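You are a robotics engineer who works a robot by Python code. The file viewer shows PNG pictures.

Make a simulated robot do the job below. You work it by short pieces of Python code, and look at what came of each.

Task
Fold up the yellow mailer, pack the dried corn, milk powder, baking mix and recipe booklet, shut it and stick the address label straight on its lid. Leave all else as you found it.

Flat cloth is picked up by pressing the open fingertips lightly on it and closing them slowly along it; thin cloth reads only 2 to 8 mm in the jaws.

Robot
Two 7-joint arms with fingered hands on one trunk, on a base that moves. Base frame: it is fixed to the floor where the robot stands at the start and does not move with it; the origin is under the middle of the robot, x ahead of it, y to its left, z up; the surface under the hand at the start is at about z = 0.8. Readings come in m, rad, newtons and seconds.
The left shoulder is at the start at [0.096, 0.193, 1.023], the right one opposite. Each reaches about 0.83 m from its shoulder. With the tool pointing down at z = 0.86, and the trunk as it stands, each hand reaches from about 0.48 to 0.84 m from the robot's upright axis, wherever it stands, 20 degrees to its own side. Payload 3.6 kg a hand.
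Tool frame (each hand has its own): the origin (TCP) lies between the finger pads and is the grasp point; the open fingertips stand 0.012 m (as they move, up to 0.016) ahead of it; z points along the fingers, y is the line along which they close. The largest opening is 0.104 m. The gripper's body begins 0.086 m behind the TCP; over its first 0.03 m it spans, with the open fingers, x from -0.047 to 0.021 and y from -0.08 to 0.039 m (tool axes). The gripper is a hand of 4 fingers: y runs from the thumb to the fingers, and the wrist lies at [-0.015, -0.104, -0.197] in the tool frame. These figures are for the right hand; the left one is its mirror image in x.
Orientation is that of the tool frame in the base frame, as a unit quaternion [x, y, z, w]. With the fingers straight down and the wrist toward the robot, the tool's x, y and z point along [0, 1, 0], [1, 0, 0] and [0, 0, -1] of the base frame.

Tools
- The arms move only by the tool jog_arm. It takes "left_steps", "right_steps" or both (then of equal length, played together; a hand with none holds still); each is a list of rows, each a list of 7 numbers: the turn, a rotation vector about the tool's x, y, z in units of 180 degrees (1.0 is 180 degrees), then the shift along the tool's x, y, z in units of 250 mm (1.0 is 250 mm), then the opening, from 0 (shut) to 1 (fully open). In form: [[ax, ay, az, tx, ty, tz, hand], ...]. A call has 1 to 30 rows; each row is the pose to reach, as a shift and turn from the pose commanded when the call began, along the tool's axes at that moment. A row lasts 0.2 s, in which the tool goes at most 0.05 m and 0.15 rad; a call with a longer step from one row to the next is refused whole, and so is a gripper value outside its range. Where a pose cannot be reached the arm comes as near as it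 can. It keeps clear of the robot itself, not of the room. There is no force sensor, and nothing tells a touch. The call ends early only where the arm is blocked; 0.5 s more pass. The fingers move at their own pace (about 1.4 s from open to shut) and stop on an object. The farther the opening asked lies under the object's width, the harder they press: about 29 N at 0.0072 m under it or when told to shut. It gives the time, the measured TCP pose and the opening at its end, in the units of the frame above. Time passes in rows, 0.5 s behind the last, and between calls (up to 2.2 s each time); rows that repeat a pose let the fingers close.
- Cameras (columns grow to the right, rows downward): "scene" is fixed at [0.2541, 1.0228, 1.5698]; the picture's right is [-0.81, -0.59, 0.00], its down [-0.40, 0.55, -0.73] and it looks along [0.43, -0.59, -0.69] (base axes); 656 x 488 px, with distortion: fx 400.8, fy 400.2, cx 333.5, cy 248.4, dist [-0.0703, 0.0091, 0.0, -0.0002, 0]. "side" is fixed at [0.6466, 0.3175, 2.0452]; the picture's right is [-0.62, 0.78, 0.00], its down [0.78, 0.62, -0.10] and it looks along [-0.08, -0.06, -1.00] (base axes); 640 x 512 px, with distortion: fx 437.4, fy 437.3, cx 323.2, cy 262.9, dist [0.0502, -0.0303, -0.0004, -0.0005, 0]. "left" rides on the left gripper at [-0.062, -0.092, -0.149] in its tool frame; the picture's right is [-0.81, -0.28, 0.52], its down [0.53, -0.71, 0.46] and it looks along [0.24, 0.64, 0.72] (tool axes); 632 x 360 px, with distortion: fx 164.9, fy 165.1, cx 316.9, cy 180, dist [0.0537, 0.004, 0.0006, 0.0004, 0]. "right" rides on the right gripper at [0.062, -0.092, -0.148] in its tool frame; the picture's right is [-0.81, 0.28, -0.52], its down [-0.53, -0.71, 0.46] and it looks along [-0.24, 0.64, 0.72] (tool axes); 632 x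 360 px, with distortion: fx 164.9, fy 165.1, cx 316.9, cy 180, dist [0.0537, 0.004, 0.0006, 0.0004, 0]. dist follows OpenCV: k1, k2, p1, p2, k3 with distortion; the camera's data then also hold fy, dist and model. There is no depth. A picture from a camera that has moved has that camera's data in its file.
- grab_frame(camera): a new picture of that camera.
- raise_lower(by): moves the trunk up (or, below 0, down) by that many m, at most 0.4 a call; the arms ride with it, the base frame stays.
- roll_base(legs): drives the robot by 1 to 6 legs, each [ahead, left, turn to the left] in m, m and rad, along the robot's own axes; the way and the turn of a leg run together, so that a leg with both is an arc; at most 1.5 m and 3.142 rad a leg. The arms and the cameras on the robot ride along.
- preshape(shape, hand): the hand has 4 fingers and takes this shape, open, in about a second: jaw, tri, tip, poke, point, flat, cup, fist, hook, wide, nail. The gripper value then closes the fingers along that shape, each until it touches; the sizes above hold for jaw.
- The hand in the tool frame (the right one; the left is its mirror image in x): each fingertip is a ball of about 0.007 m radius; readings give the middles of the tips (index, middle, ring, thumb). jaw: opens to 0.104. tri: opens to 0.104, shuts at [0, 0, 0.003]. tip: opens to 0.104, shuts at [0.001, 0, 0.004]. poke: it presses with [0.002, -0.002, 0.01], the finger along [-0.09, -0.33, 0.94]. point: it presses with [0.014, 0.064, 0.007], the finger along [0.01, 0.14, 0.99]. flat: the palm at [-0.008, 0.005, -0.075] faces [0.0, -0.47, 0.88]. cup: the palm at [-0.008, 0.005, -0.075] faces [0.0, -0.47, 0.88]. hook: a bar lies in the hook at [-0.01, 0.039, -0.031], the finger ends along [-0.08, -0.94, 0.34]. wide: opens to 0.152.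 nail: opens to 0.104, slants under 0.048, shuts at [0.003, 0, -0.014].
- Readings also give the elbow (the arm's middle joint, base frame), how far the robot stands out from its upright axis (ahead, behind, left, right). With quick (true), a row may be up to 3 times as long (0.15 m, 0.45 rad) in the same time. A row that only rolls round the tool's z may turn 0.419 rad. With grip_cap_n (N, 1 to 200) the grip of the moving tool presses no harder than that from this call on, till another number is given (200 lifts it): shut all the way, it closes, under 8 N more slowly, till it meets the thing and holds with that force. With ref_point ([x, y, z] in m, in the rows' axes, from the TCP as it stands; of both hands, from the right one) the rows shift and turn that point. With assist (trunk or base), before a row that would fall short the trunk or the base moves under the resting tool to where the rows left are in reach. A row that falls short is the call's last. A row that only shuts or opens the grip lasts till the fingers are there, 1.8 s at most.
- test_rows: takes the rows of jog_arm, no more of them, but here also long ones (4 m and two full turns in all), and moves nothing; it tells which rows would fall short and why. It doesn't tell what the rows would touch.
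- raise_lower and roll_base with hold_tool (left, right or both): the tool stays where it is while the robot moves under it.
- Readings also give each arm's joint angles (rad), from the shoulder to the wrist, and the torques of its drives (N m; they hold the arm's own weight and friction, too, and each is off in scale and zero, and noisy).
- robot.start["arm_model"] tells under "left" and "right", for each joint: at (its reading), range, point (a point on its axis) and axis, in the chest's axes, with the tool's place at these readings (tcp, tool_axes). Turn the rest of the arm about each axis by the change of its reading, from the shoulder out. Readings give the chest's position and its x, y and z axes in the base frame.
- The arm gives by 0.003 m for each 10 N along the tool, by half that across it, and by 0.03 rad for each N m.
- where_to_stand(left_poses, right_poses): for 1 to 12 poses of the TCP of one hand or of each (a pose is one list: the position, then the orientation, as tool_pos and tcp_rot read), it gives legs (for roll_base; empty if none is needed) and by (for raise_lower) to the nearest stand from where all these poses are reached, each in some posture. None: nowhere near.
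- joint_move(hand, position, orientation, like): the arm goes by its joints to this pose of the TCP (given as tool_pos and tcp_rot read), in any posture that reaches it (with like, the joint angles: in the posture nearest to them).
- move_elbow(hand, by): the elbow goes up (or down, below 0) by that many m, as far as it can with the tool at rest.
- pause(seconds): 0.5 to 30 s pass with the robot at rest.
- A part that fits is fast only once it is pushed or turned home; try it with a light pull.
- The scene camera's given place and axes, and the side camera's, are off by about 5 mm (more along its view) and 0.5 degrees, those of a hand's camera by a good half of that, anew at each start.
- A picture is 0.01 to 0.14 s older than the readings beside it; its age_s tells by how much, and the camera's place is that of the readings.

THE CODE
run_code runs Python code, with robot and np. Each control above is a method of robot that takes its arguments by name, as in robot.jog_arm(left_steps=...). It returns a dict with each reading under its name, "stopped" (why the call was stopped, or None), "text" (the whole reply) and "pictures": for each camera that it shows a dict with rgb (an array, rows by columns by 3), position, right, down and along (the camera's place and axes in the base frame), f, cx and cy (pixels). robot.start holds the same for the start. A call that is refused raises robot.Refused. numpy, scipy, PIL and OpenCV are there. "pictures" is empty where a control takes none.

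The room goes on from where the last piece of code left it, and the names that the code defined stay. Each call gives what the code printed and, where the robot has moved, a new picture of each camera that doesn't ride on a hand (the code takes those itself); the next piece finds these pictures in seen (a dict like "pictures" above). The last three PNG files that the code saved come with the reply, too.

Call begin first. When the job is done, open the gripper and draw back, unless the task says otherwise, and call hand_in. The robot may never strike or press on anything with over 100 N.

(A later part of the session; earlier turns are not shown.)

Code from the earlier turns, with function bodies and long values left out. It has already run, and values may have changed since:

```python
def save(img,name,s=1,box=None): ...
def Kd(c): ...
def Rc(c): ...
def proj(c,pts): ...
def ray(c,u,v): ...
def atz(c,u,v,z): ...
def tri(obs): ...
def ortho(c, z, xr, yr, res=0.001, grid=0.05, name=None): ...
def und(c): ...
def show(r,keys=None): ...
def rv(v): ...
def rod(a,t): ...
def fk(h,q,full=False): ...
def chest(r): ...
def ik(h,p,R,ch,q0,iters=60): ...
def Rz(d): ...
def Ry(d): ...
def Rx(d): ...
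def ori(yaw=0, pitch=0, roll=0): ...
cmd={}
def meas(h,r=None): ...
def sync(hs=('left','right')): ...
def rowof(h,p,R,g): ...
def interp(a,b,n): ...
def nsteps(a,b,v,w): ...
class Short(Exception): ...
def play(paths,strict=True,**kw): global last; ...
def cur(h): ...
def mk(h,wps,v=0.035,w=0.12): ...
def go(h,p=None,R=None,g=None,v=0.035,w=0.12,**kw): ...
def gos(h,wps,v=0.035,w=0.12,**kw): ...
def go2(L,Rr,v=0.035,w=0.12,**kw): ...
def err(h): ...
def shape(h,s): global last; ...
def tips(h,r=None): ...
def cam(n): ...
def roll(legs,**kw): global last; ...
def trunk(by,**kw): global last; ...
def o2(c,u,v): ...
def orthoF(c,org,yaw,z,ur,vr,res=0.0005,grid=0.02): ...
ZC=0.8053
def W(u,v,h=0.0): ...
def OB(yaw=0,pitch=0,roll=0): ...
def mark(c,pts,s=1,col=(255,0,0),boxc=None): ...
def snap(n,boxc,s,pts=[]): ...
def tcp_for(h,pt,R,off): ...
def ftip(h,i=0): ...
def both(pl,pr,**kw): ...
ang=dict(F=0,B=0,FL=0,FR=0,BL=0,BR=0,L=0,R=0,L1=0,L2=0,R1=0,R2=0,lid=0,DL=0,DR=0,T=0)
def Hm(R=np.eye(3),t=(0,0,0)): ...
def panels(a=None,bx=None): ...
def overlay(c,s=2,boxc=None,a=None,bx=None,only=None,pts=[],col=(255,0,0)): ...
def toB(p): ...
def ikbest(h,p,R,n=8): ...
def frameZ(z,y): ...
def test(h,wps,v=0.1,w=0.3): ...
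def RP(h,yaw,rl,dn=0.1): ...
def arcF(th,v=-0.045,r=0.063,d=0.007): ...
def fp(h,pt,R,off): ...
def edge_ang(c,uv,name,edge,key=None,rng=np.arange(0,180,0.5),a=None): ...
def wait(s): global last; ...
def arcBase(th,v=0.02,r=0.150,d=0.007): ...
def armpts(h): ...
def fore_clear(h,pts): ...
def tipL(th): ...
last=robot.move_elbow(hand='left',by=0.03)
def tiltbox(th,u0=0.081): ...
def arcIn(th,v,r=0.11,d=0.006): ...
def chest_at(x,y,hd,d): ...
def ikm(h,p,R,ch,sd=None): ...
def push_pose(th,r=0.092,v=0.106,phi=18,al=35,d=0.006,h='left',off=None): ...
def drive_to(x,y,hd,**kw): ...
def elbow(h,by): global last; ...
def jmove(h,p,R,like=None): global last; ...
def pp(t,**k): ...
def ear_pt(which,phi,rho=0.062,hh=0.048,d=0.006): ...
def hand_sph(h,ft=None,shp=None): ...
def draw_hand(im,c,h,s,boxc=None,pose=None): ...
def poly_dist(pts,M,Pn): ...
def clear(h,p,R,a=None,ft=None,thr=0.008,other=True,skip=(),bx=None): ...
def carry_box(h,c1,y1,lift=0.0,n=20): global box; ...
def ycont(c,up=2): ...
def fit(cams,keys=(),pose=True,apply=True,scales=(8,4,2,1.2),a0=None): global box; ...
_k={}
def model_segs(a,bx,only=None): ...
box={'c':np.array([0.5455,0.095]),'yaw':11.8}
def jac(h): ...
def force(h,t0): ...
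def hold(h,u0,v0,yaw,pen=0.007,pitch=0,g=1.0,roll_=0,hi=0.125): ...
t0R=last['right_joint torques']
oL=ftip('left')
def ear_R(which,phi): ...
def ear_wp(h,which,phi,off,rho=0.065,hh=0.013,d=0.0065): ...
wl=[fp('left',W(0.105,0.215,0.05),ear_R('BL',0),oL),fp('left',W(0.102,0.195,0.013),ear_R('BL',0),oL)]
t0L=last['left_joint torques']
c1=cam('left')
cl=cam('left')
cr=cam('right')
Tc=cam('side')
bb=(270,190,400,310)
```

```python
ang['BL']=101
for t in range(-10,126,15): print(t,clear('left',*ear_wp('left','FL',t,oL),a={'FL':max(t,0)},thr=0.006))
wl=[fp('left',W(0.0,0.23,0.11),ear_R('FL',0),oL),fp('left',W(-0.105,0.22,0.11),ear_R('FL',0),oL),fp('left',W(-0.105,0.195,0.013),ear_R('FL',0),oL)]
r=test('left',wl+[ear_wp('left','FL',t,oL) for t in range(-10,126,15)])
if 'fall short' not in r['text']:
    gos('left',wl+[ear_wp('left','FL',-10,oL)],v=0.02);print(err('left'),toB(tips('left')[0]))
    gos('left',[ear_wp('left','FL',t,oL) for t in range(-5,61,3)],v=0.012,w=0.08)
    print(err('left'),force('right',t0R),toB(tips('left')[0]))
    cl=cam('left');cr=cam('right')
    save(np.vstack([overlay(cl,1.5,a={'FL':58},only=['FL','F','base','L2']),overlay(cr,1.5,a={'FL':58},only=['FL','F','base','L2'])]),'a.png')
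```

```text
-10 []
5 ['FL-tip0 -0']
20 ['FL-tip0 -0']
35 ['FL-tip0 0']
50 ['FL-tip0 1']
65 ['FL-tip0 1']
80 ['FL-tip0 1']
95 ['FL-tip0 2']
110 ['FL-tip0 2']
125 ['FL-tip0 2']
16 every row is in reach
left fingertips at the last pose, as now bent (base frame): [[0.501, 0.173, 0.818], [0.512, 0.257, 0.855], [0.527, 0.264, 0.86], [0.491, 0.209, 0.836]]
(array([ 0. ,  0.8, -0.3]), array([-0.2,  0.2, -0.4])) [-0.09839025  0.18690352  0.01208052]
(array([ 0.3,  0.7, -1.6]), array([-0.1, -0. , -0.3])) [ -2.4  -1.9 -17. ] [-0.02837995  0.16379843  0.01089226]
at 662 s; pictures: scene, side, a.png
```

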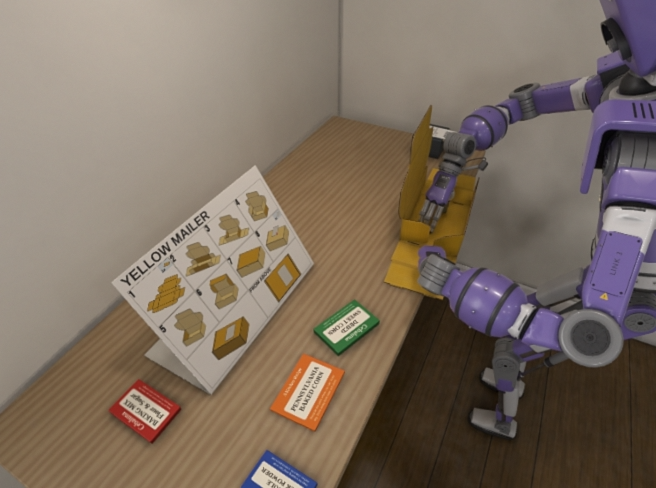

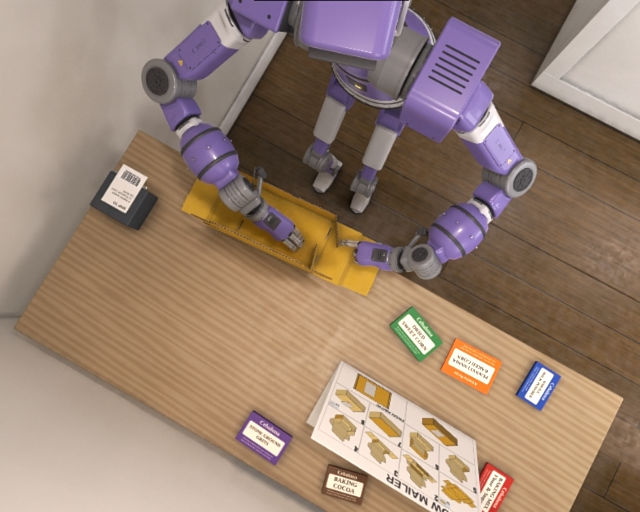

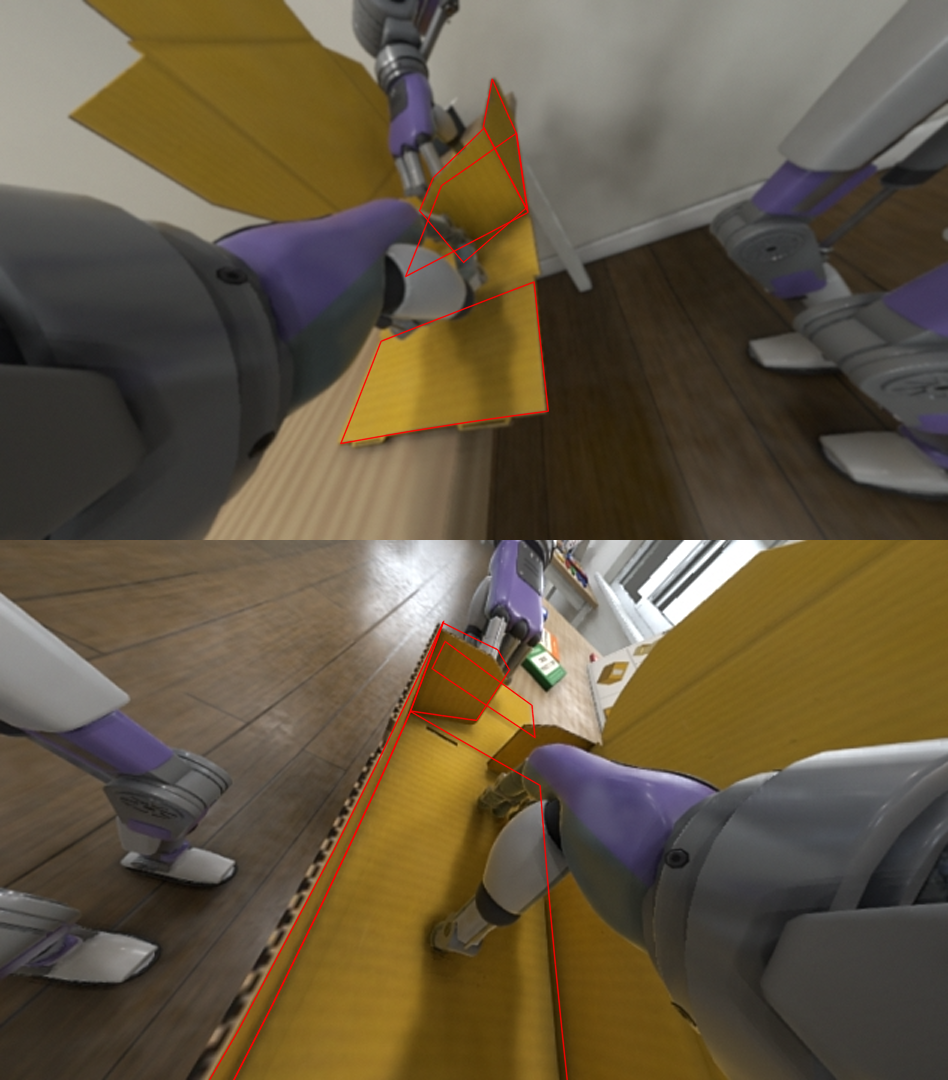

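```python
gos('left',[ear_wp('left','FL',t,oL) for t in range(62,126,3)],v=0.012,w=0.08)
print(err('left'),force('right',t0R),toB(tips('left')[0]))
wait(20)
gos('left',[ear_wp('left','FL',t,oL) for t in range(120,69,-10)],v=0.012,w=0.08)
go('left',cmd['left'][0]+Rz(12)@[0,0.06,0.10],v=0.02)
cl=cam('left');cr=cam('right');Tc=cam('side');ang['FL']=98
fit([cl,cr,Tc],['B','lid','F'])
save(np.hstack([overlay(Tc,6,bb,only=[]),overlay(Tc,6,bb,only=['BL','base','FL'])]),'a.png')
save(np.vstack([overlay(cl,1.5,only=['BL','FL','F','B']),overlay(cr,1.5,only=['BL','FL','F','B'])]),'b.png')
```

```text
(array([-2.6,  1.6, -0.7]), array([-0.2,  0.1,  0. ])) [ -0.7  -0.2 -17.3] [-0.02662429  0.08958034  0.01371229]
fit c [0.5453 0.0923] yaw 13.24 d(u,v)mm [-1.1  1.2] {'B': 92.5, 'lid': -6.3, 'F': 85.8} n [431, 425, 315] rms 0.69
at 693 s; pictures: scene, side, a.png, b.png
```

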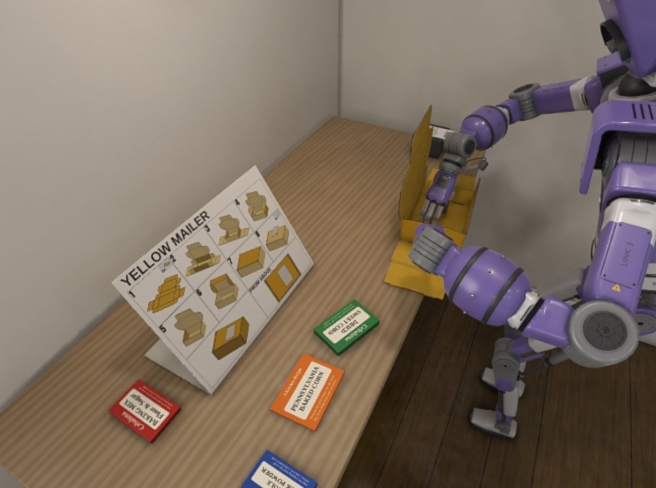

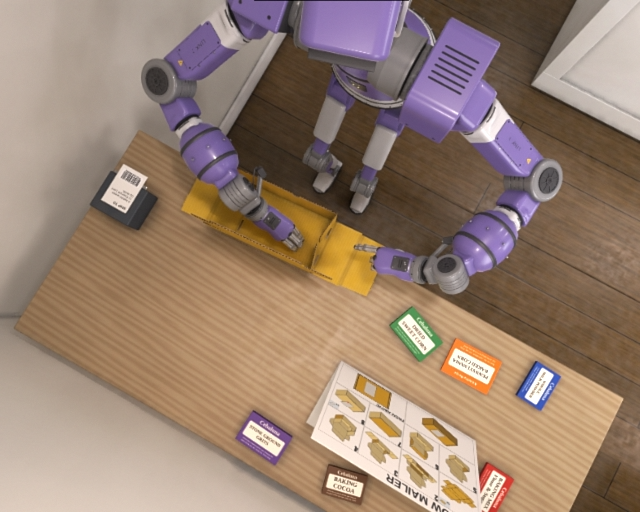

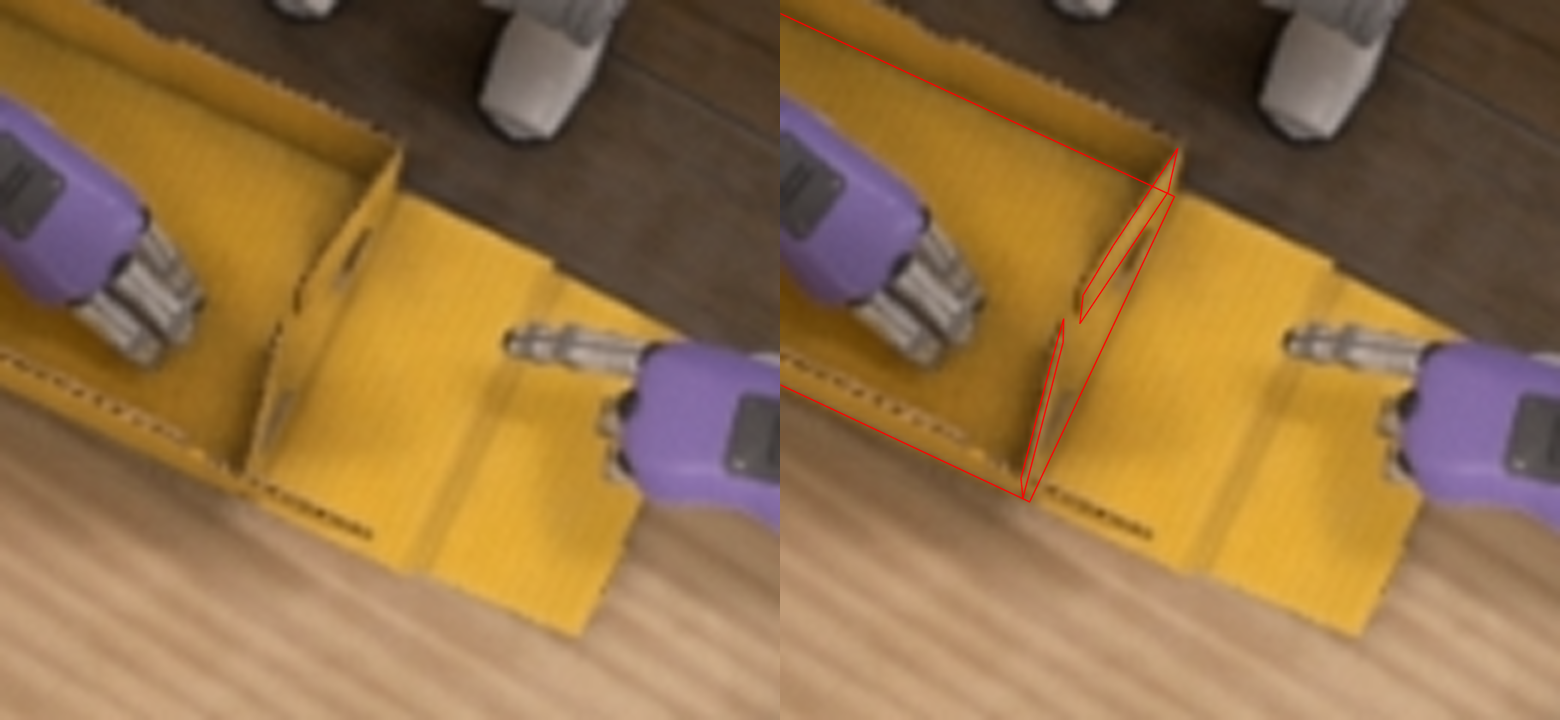

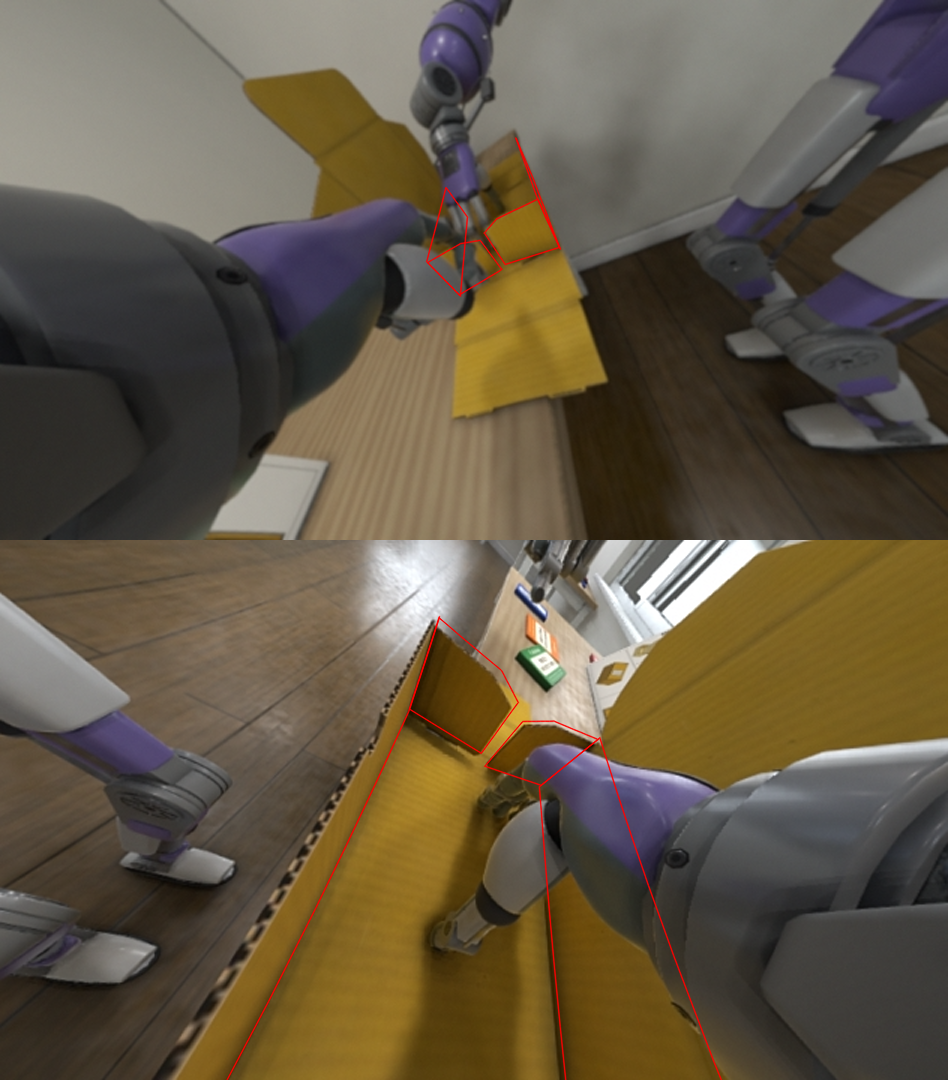

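```python
ang['FL']=100
go('right',cmd['right'][0]+[0,0,0.022],v=0.006)
Rh=OB(88,0,3)
print(clear('right',W(0.03,-0.052,0.012),Rh,skip=('base',),thr=0.01))
test('right',[(W(0.03,-0.052,0.02),Rh)])
go('right',W(0.015,-0.052,0.022),Rh,v=0.01);go('right',W(0.03,-0.052,0.018),Rh,v=0.005);print(err('right'));t0R=last['right_joint torques']
go('right',W(0.03,-0.052,0.001),v=0.004);print('hold',err('right'),np.round(toB(tips('right'))[:,2],4),'F',force('right',t0R))
cl=cam('left');cr=cam('right');Tc=cam('side')
fit([cl,cr,Tc],['B','lid','F'])
RpL=RP('left',-20,35)
wl=[fp('left',W(-0.02,0.26,0.14),OB(-40,40),oL),fp('left',W(-0.10,0.22,0.12),RpL,oL),fp('left',W(-0.115,0.19,0.0),RpL,oL),fp('left',W(-0.11,0.19,-0.02),RpL,oL),fp('left',W(-0.057,0.19,-0.018),RpL,oL)]
def arcS(sv,th,u=-0.057,r=0.066,d=0.007):
    t=np.radians(th);return W(u,sv*(0.1255+r*np.cos(t)+d*np.sin(t)),r*np.sin(t)-d*np.cos(t)-0.001)
test('left',wl+[fp('left',arcS(1,t),RpL,oL) for t in range(0,91,15)])
for w_ in wl: print(clear('left',*w_))
for t in range(0,91,15): print(t,clear('left',*fp('left',arcS(1,t),RpL,oL),a={'L':t}))
```

```text
['B-f2 4', 'lid-knuckle -3', 'DR-wrist -14', 'table-tip1 3']
1 every row is in reach
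right fingertips at the last pose, as now bent (base frame): [[0.569, 0.102, 0.823], [0.586, 0.106, 0.821], [0.603, 0.111, 0.824], [0.597, -0.011, 0.825]]
(array([-0.5, -1.3, -0.4]), array([ 0.1, -0.1,  0. ]))
hold (array([1.8, 0.6, 6.6]), array([ 1.5, -0.4,  0.1])) [0.0061 0.0056 0.0075 0.005 ] F [ -0.4   3.  -19.6]
fit c [0.5433 0.0927] yaw 13.15 d(u,v)mm [-1.8  0.9] {'B': 91.5, 'lid': -6.9, 'F': 89.2} n [405, 437, 366] rms 0.74
18 every row is in reach
left fingertips at the last pose, as now bent (base frame): [[0.456, 0.208, 0.87], [0.403, 0.275, 0.834], [0.399, 0.289, 0.84], [0.429, 0.226, 0.845]]
[]
[]
[]
[]
['L2-f2 7']
0 ['L-f0 1', 'L1-f0 3', 'L2-f2 -2']
15 ['L-tip0 2', 'L1-f0 5']
30 ['L-tip0 2', 'L1-f0 7']
45 ['L-tip0 2']
60 ['L-tip0 1']
75 ['L-tip0 1']
90 ['L-tip0 1']
at 703 s; pictures: scene, side
```

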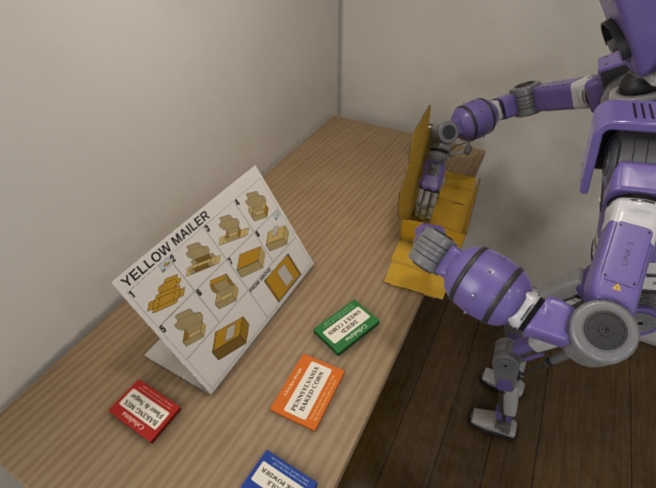

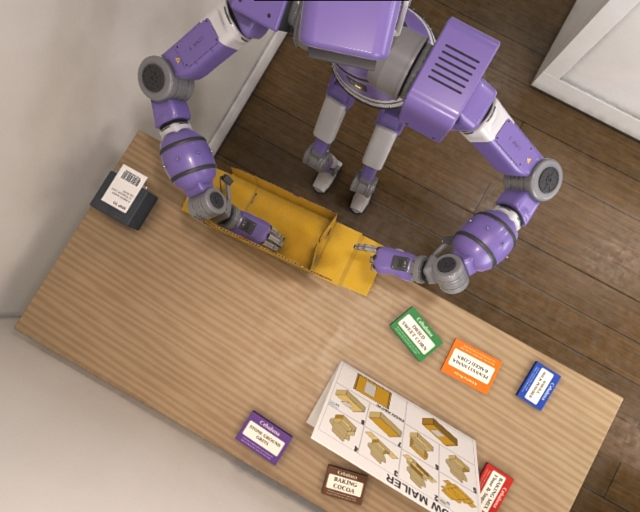

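```python
go('right',W(0.032,-0.052,0.015),Rh,v=0.005);go('right',W(0.038,-0.052,0.015),Rh,v=0.003);go('right',W(0.038,-0.052,0.001),v=0.004);print('hold',err('right'),'F',force('right',t0R))
RpL=RP('left',-15,15)
wl=[fp('left',W(-0.02,0.26,0.14),OB(-40,40),oL),fp('left',W(-0.11,0.22,0.13),RpL,oL),fp('left',W(-0.115,0.19,0.0),RpL,oL),fp('left',W(-0.11,0.19,-0.02),RpL,oL),fp('left',W(-0.057,0.19,-0.018),RpL,oL)]
r=test('left',wl+[fp('left',arcS(1,t),RpL,oL) for t in range(0,91,15)])
if 'fall short' not in r['text']:
    gos('left',wl[:4]);print(err('left'))
    gos('left',wl[4:],v=0.015)
    gos('left',[fp('left',arcS(1,t),RpL,oL) for t in range(0,61,4)],v=0.012)
    print(err('left'),force('right',t0R),toB(tips('left')[0]))
    cl=cam('left');cr=cam('right');Tc=cam('side');ang['L']=60
    fit([cl,cr,Tc],['B','lid','L'])
    save(np.vstack([overlay(cl,1.5,only=['L','L2','F','B','DL']),overlay(cr,1.5,only=['L','L2','F','B','DL'])]),'b.png')
```

```text
hold (array([0.7, 0.8, 6.2]), array([ 1.5, -0.2,  0.1])) F [ -0.4   2.8 -18.8]
17 every row is in reach
left fingertips at the last pose, as now bent (base frame): [[0.456, 0.208, 0.87], [0.395, 0.252, 0.816], [0.39, 0.267, 0.817], [0.426, 0.214, 0.842]]
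STOPPED: stopped in row 15 (left hand): the arm was blocked (arm near the robot's body); the commanded pose is now the measured one

Traceback (most recent call last):
  File "code60", line 7, in <module>
    gos('left',wl[:4]);print(err('left'))
    ~~~^^^^^^^^^^^^^^^
  File "code6", line 44, in gos
    def gos(h,wps,v=0.035,w=0.12,**kw): return play({h:mk(h,wps,v,w)},**kw)
                                               ~~~~^^^^^^^^^^^^^^^^^^^^^^^^
  File "code6", line 31, in play
    if strict: raise Short(last['stopped'])
               ^^^^^^^^^^^^^^^^^^^^^^^^^^^^
Short: stopped in row 15 (left hand): the arm was blocked (arm near the robot's body); the commanded pose is now the measured one
at 712 s; pictures: scene, side
```

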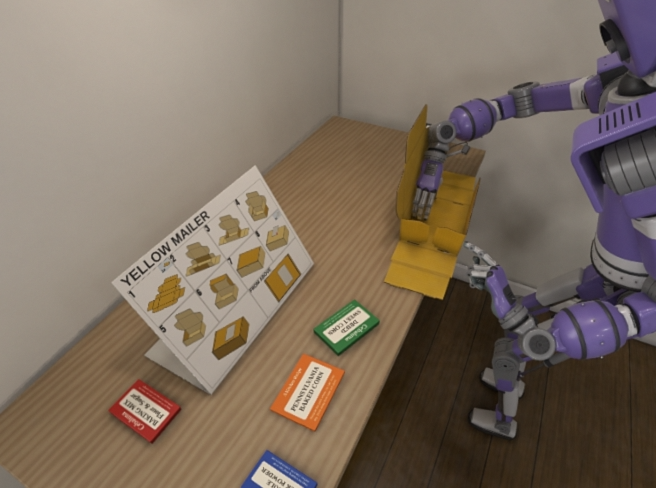

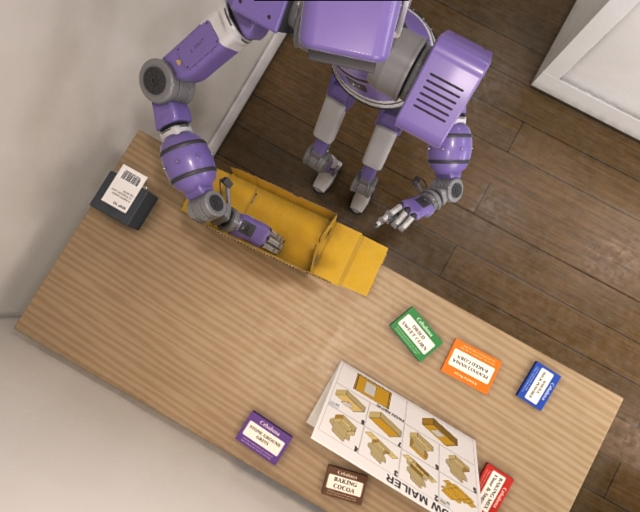

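```python
show(last);print(toB(tips('left')[0]))
RpL=RP('left',-25,35)
go('left',*fp('left',W(-0.115,0.20,0.07),RpL,oL),v=0.02)
elbow('left',0.06)
wl=[fp('left',W(-0.11,0.195,-0.024),RpL,oL),fp('left',W(-0.060,0.19,-0.022),RpL,oL)]
print([clear('left',*w_) for w_ in wl])
gos('left',wl[:1],v=0.02);show(last);print(err('left'))
```

```text
left [0.3893 0.3232 0.8845] [0.644 0.458 0.465 0.4  ] w 0.0 q [-0.32 -0.04  0.49  1.86  2.52 -1.16 -2.46] elb [-0.02  0.21  0.97]
right [0.5938 0.0528 0.8134] [-0.098  0.995  0.013 -0.02 ] w 0.0966 q [ 1.39  0.68 -1.4   1.55  1.7  -0.93 -0.98] elb [ 0.47 -0.28  1.08]
chest [0.179, 0.048, 1.2258] 23.3 trav [-0.449, 0.087] base [0.1392, 0.0399, 0.152] stop stopped in row 15 (left hand): the arm was blocked (arm near the robot's body); the commanded pose is now the measured one
[-0.09310811  0.22767757  0.13456039]
left elbow [0.0099, 0.3095, 0.957] [-0.199, 0.276, 0.241, 1.497, 2.655, -1.421, -3.004] None
[[], []]
left [0.3976 0.3065 0.7385] [0.69  0.272 0.562 0.367] w 0.0 q [ 0.19  0.04  0.66  0.88  2.11 -1.88 -3.02] elb [0.12 0.27 0.91]
right [0.5942 0.0519 0.8133] [-0.098  0.995  0.012 -0.02 ] w 0.1029 q [ 1.39  0.68 -1.4   1.55  1.7  -0.93 -0.97] elb [ 0.47 -0.28  1.08]
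chest [0.1787, 0.0479, 1.2263] 23.3 trav [-0.449, 0.087] base [0.1392, 0.0398, 0.152] stop None
(array([-0. ,  1.7, -0.2]), array([ 0.2, -0. ,  0.2]))
at 716 s; pictures: scene, side
```

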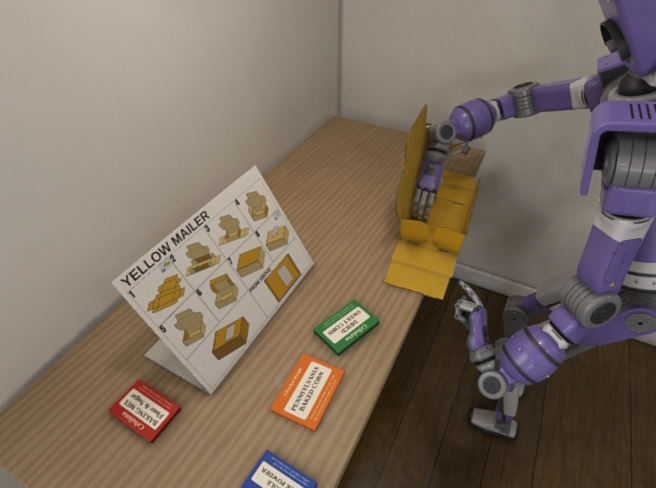

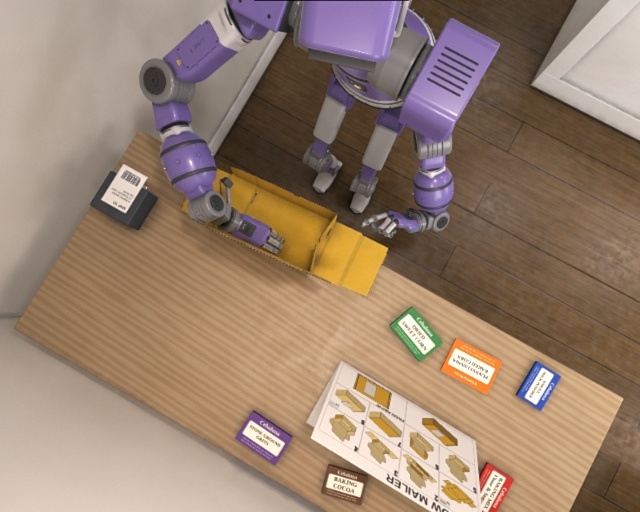

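```python
r=test('left',wl[1:]+[fp('left',arcS(1,t,u=-0.06),RpL,oL) for t in range(0,91,15)])
if 'fall short' not in r['text']:
    gos('left',wl[1:],v=0.015)
    gos('left',[fp('left',arcS(1,t,u=-0.06),RpL,oL) for t in range(0,61,4)],v=0.012)
    print(err('left'),force('right',t0R),toB(tips('left')[0]),last['left_joint angles'])
    cl=cam('left');cr=cam('right');Tc=cam('side');ang['L']=60
    fit([cl,cr,Tc],['B','lid','L'])
    save(np.vstack([overlay(cl,1.5,only=['L','L2','F','B','DL']),overlay(cr,1.5,only=['L','L2','F','B','DL'])]),'b.png')
```

```text
8 every row is in reach
left fingertips at the last pose, as now bent (base frame): [[0.455, 0.209, 0.87], [0.407, 0.279, 0.834], [0.405, 0.294, 0.84], [0.429, 0.229, 0.845]]
(array([-0.5,  1.7, -0.2]), array([ 0.4, -0.1,  0.4])) [-0.2  2.1 -9.2] [-0.0609438   0.16613346  0.05131359] [0.063, -0.019, 0.501, 1.408, 2.227, -1.543, -2.793]
fit c [0.5408 0.094 ] yaw 12.72 d(u,v)mm [-2.2  1.8] {'B': 84.7, 'lid': -1.5, 'L': 59.5} n [253, 643, 327] rms 0.70
at 722 s; pictures: scene, side, b.png
```

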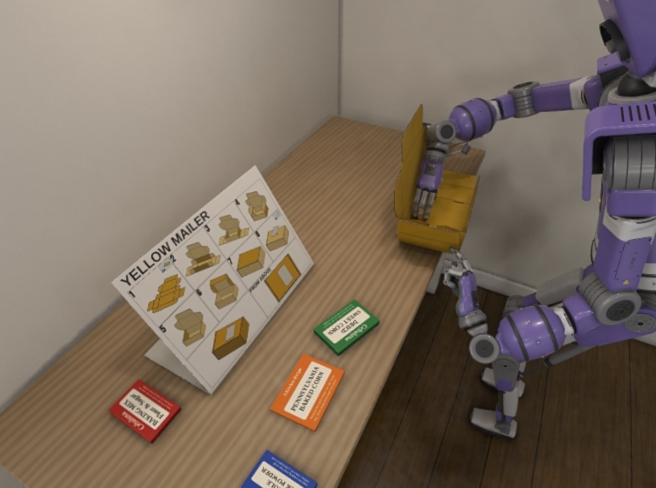

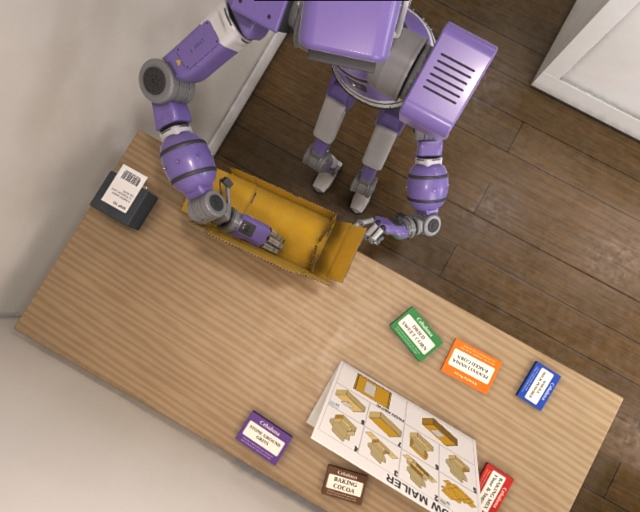

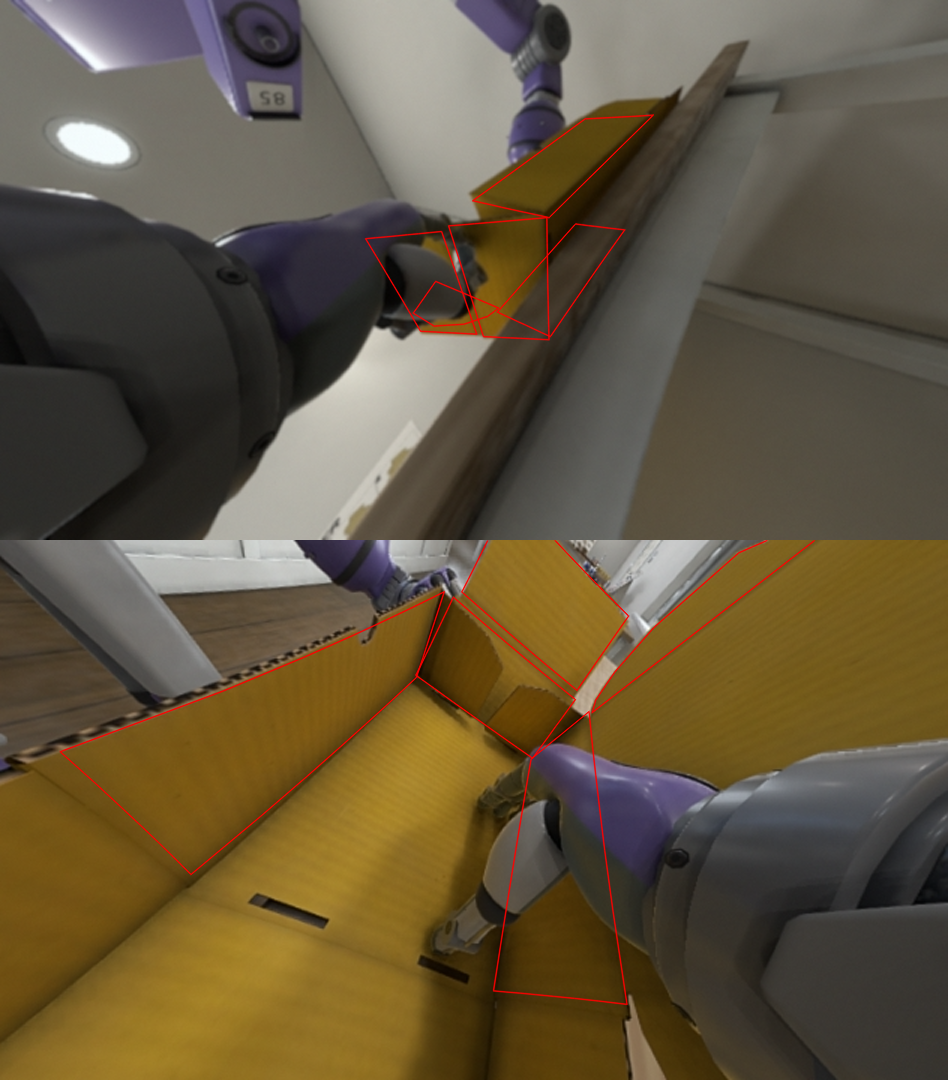

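```python
gos('left',[fp('left',arcS(1,t,u=-0.06),RpL,oL) for t in range(62,93,3)],v=0.012)
print(err('left'),err('right'),force('right',t0R),toB(tips('left')[0]),last['left_joint angles'])
cl=cam('left');cr=cam('right');Tc=cam('side');ang['L']=90
fit([cl,cr,Tc],['B','lid','L','F'])
save(np.vstack([overlay(cl,1.5,only=['L','L2','F']),overlay(cr,1.5,only=['L','L2','F','B','DL'])]),'b.png')
wait(25)
```

```text
(array([-0.2,  0.1, -0.5]), array([ 0.3, -0.1,  0.5])) (array([-0.1,  1.3,  5.4]), array([ 1.6, -0.5, -0. ])) [-0.7  1.2 -2.5] [-0.06033926  0.13069292  0.06637009] [-0.007, -0.021, 0.377, 1.51, 2.274, -1.424, -2.834]
fit c [0.5397 0.0886] yaw 15.33 d(u,v)mm [-2.3 -5.1] {'B': 87.4, 'lid': -3.1, 'L': 87.5, 'F': 89.9} n [220, 707, 238] rms 0.76
at 754 s; pictures: scene, side, b.png
```

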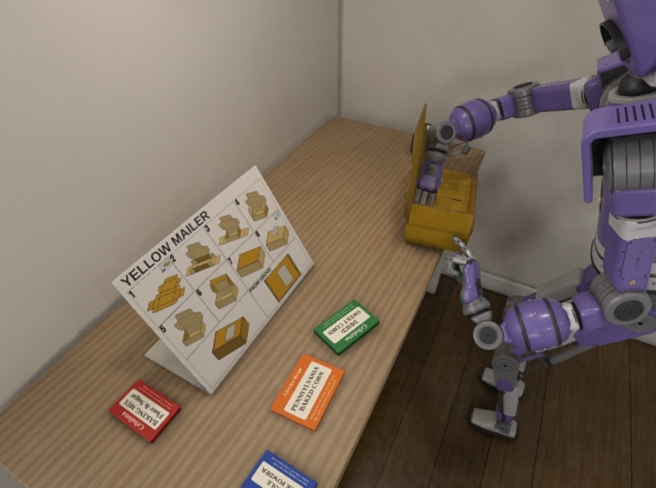

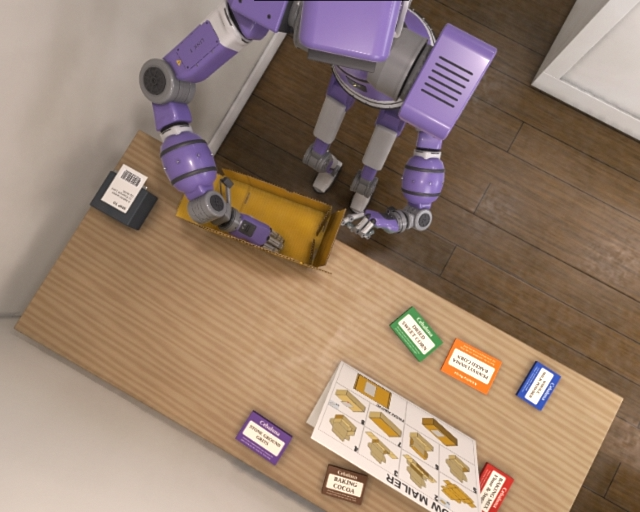

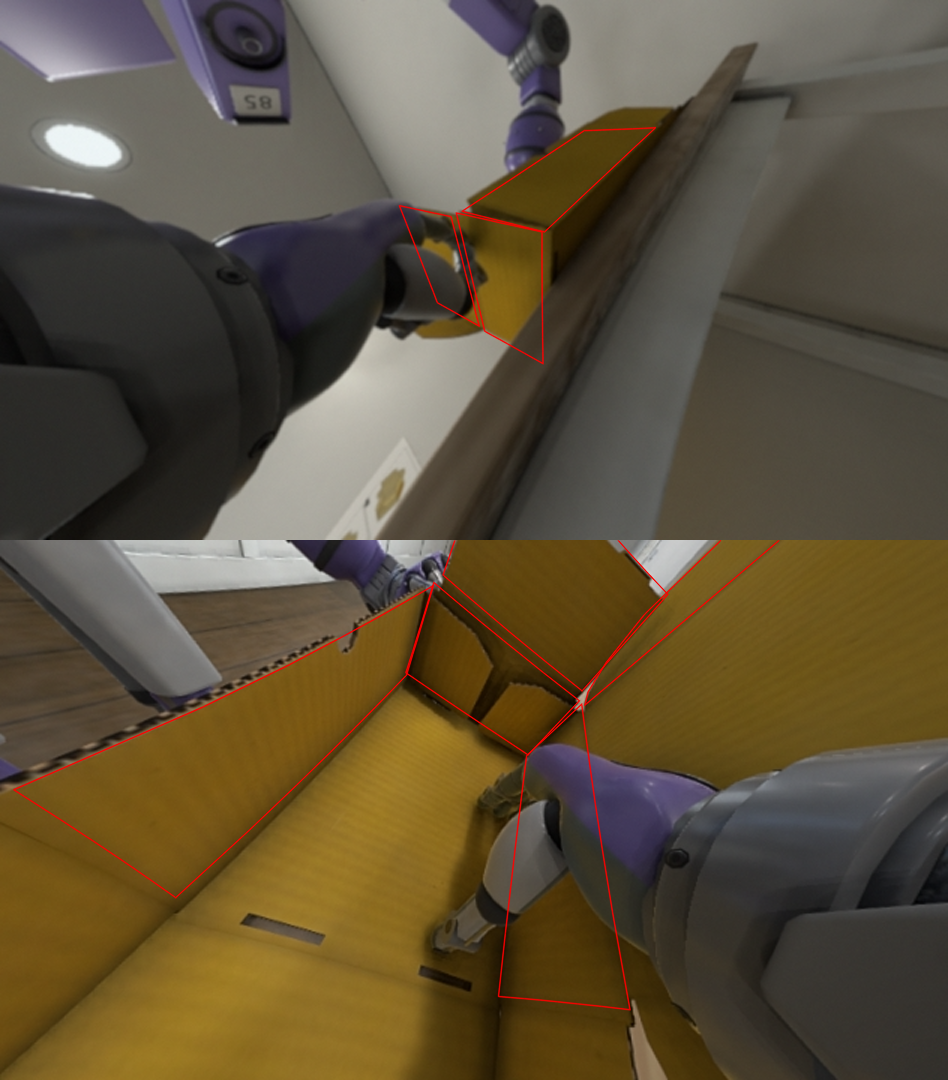

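```python
sync(['right']);print(toB(tips('right')),force('right',t0R))
go('right',cmd['right'][0]-[0,0,0.007],v=0.004);print('hold',err('right'),'F',force('right',t0R))
cl=cam('left');cr=cam('right');Tc=cam('side')
fit([cl,cr,Tc],['B','lid','L','F'])
save(np.vstack([overlay(cl,1.5,only=['L','L2','F']),overlay(cr,1.5,only=['L','L2','F','B','DL'])]),'b.png')
print(toB(tips('right')),toB(tips('left')[0]))
```

```text
[[ 0.0387746   0.00804532  0.00520598]
 [ 0.05584694  0.01012124  0.00426474]
 [ 0.07184241  0.00870636  0.00545766]
 [ 0.03658939 -0.10811612  0.00384739]] [-1.9 -0.7 -1.5]
hold (array([1.2, 1.1, 8.1]), array([ 0.5, -0.3, -0. ])) F [ -0.7   2.7 -20. ]
fit c [0.5398 0.0824] yaw 17.80 d(u,v)mm [-1.5 -6. ] {'B': 87.0, 'lid': -3.6, 'L': 79.1, 'F': 91.3} n [216, 577, 252] rms 0.74
[[ 0.04238828  0.0129694   0.00668318]
 [ 0.05921335  0.0131249   0.00624383]
 [ 0.0754508   0.01219247  0.00717968]
 [ 0.03518127 -0.10377799  0.00438014]] [-0.04510315  0.14775917  0.06387941]
at 757 s; pictures: scene, side, b.png
```

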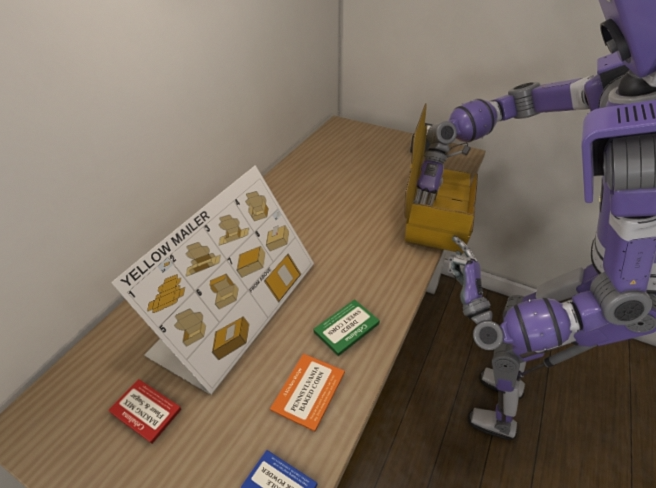

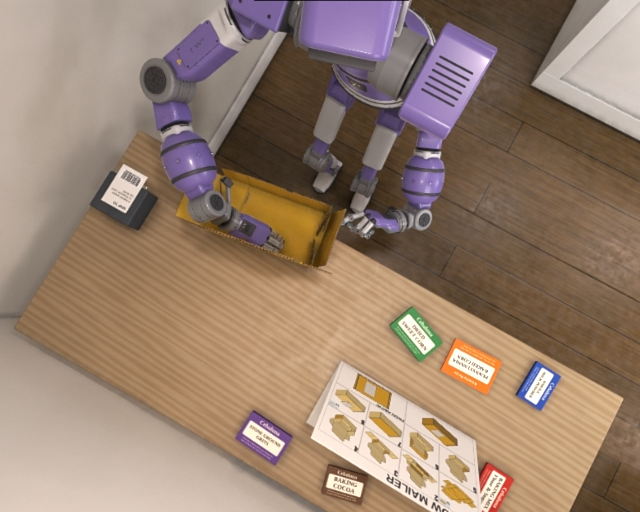

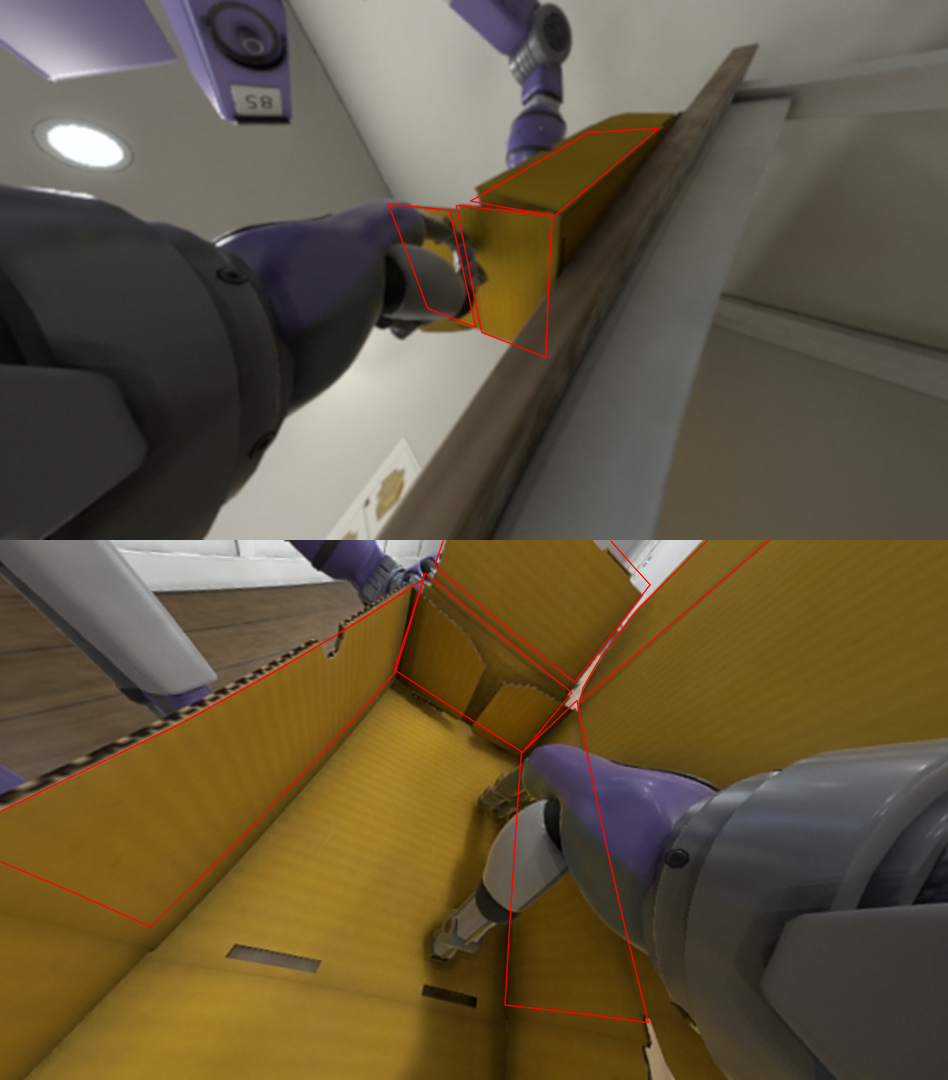

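```python
for uv in [(274,418),(450,456)]: print(np.round(toB(atz(cr,uv[0]/1.5-0.17,uv[1]/1.5-0.17,ZC)),4))
_panels=panels
def panels_fit(a=None,bx=None):
    out=_panels(a,bx);M0=out['base'][0]
    for su in(1,-1):
        for sv in (1,-1):
            out['slot%d%d'%(su,sv)]=(M0,np.array([(M0@np.array([su*u,sv*v,0,1]))[:3] for u,v in [(.0265,.117),(.0595,.117),(.0595,.1215),(.0265,.1215)]]))
    return out
def model_segs(a,bx,only=None):
    A=[];B_=[]
    for n,(M,Pn) in panels_fit(a,bx).items():
        for i in range(len(Pn)):
            p,q=Pn[i],Pn[(i+1)%len(Pn)];k=_k.setdefault((n,i),max(1,int(np.linalg.norm(q-p)/0.03)));s=np.linspace(p,q,k+1);A.append(s[:-1]);B_.append(s[1:])
    return np.vstack(A),np.vstack(B_)
fit([cr,Tc],['B','lid','L','F'],apply=False)
fit([cl,cr,Tc],['B','lid','L','F'])
```

```text
[-0.0396 -0.1248  0.    ]
[ 0.0455 -0.1244  0.    ]
fit c [0.5406 0.0812] yaw 18.04 d(u,v)mm [ 0.4 -1.4] {'B': 86.3, 'lid': -2.4, 'L': 78.8, 'F': 90.8} n [653, 254] rms 0.66
fit c [0.5407 0.0812] yaw 17.98 d(u,v)mm [ 0.5 -1.4] {'B': 86.4, 'lid': -2.3, 'L': 78.6, 'F': 90.8} n [220, 658, 255] rms 0.70
at 757 s; pictures: none, as the robot has not moved
```

```python
box['c']=W(0.001,-0.0015)[:2]
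gos('left',[fp('left',arcS(1,t,u=-0.047),RpL,oL) for t in range(80,95,2)],v=0.012)
print(err('left'),err('right'),force('right',t0R),toB(tips('left')[0]),last['left_joint angles'])
wait(20)
cl=cam('left');cr=cam('right');Tc=cam('side');ang['L']=90
fit([cl,cr,Tc],['B','lid','L','F'])
save(np.vstack([overlay(cl,1.5,only=['L','L2','F']),overlay(cr,1.5,only=['L','L2','F','B','DL'])]),'b.png')
```

```text
(array([-2.1,  1. ,  1.5]), array([-0.1, -0.3, -0.1])) (array([ 0.7, -0.6,  6.7]), array([ 0.5, -0.2,  0.2])) [  0.6   4.4 -19.8] [-0.04791565  0.13171289  0.06573168] [-0.028, -0.014, 0.3, 1.529, 2.304, -1.374, -2.882]
fit c [0.5426 0.08  ] yaw 17.92 d(u,v)mm [ 0.4 -0.2] {'B': 88.3, 'lid': -4.9, 'L': 95.1, 'F': 89.1} n [238, 656, 293] rms 0.78
at 781 s; pictures: scene, side, b.png
```

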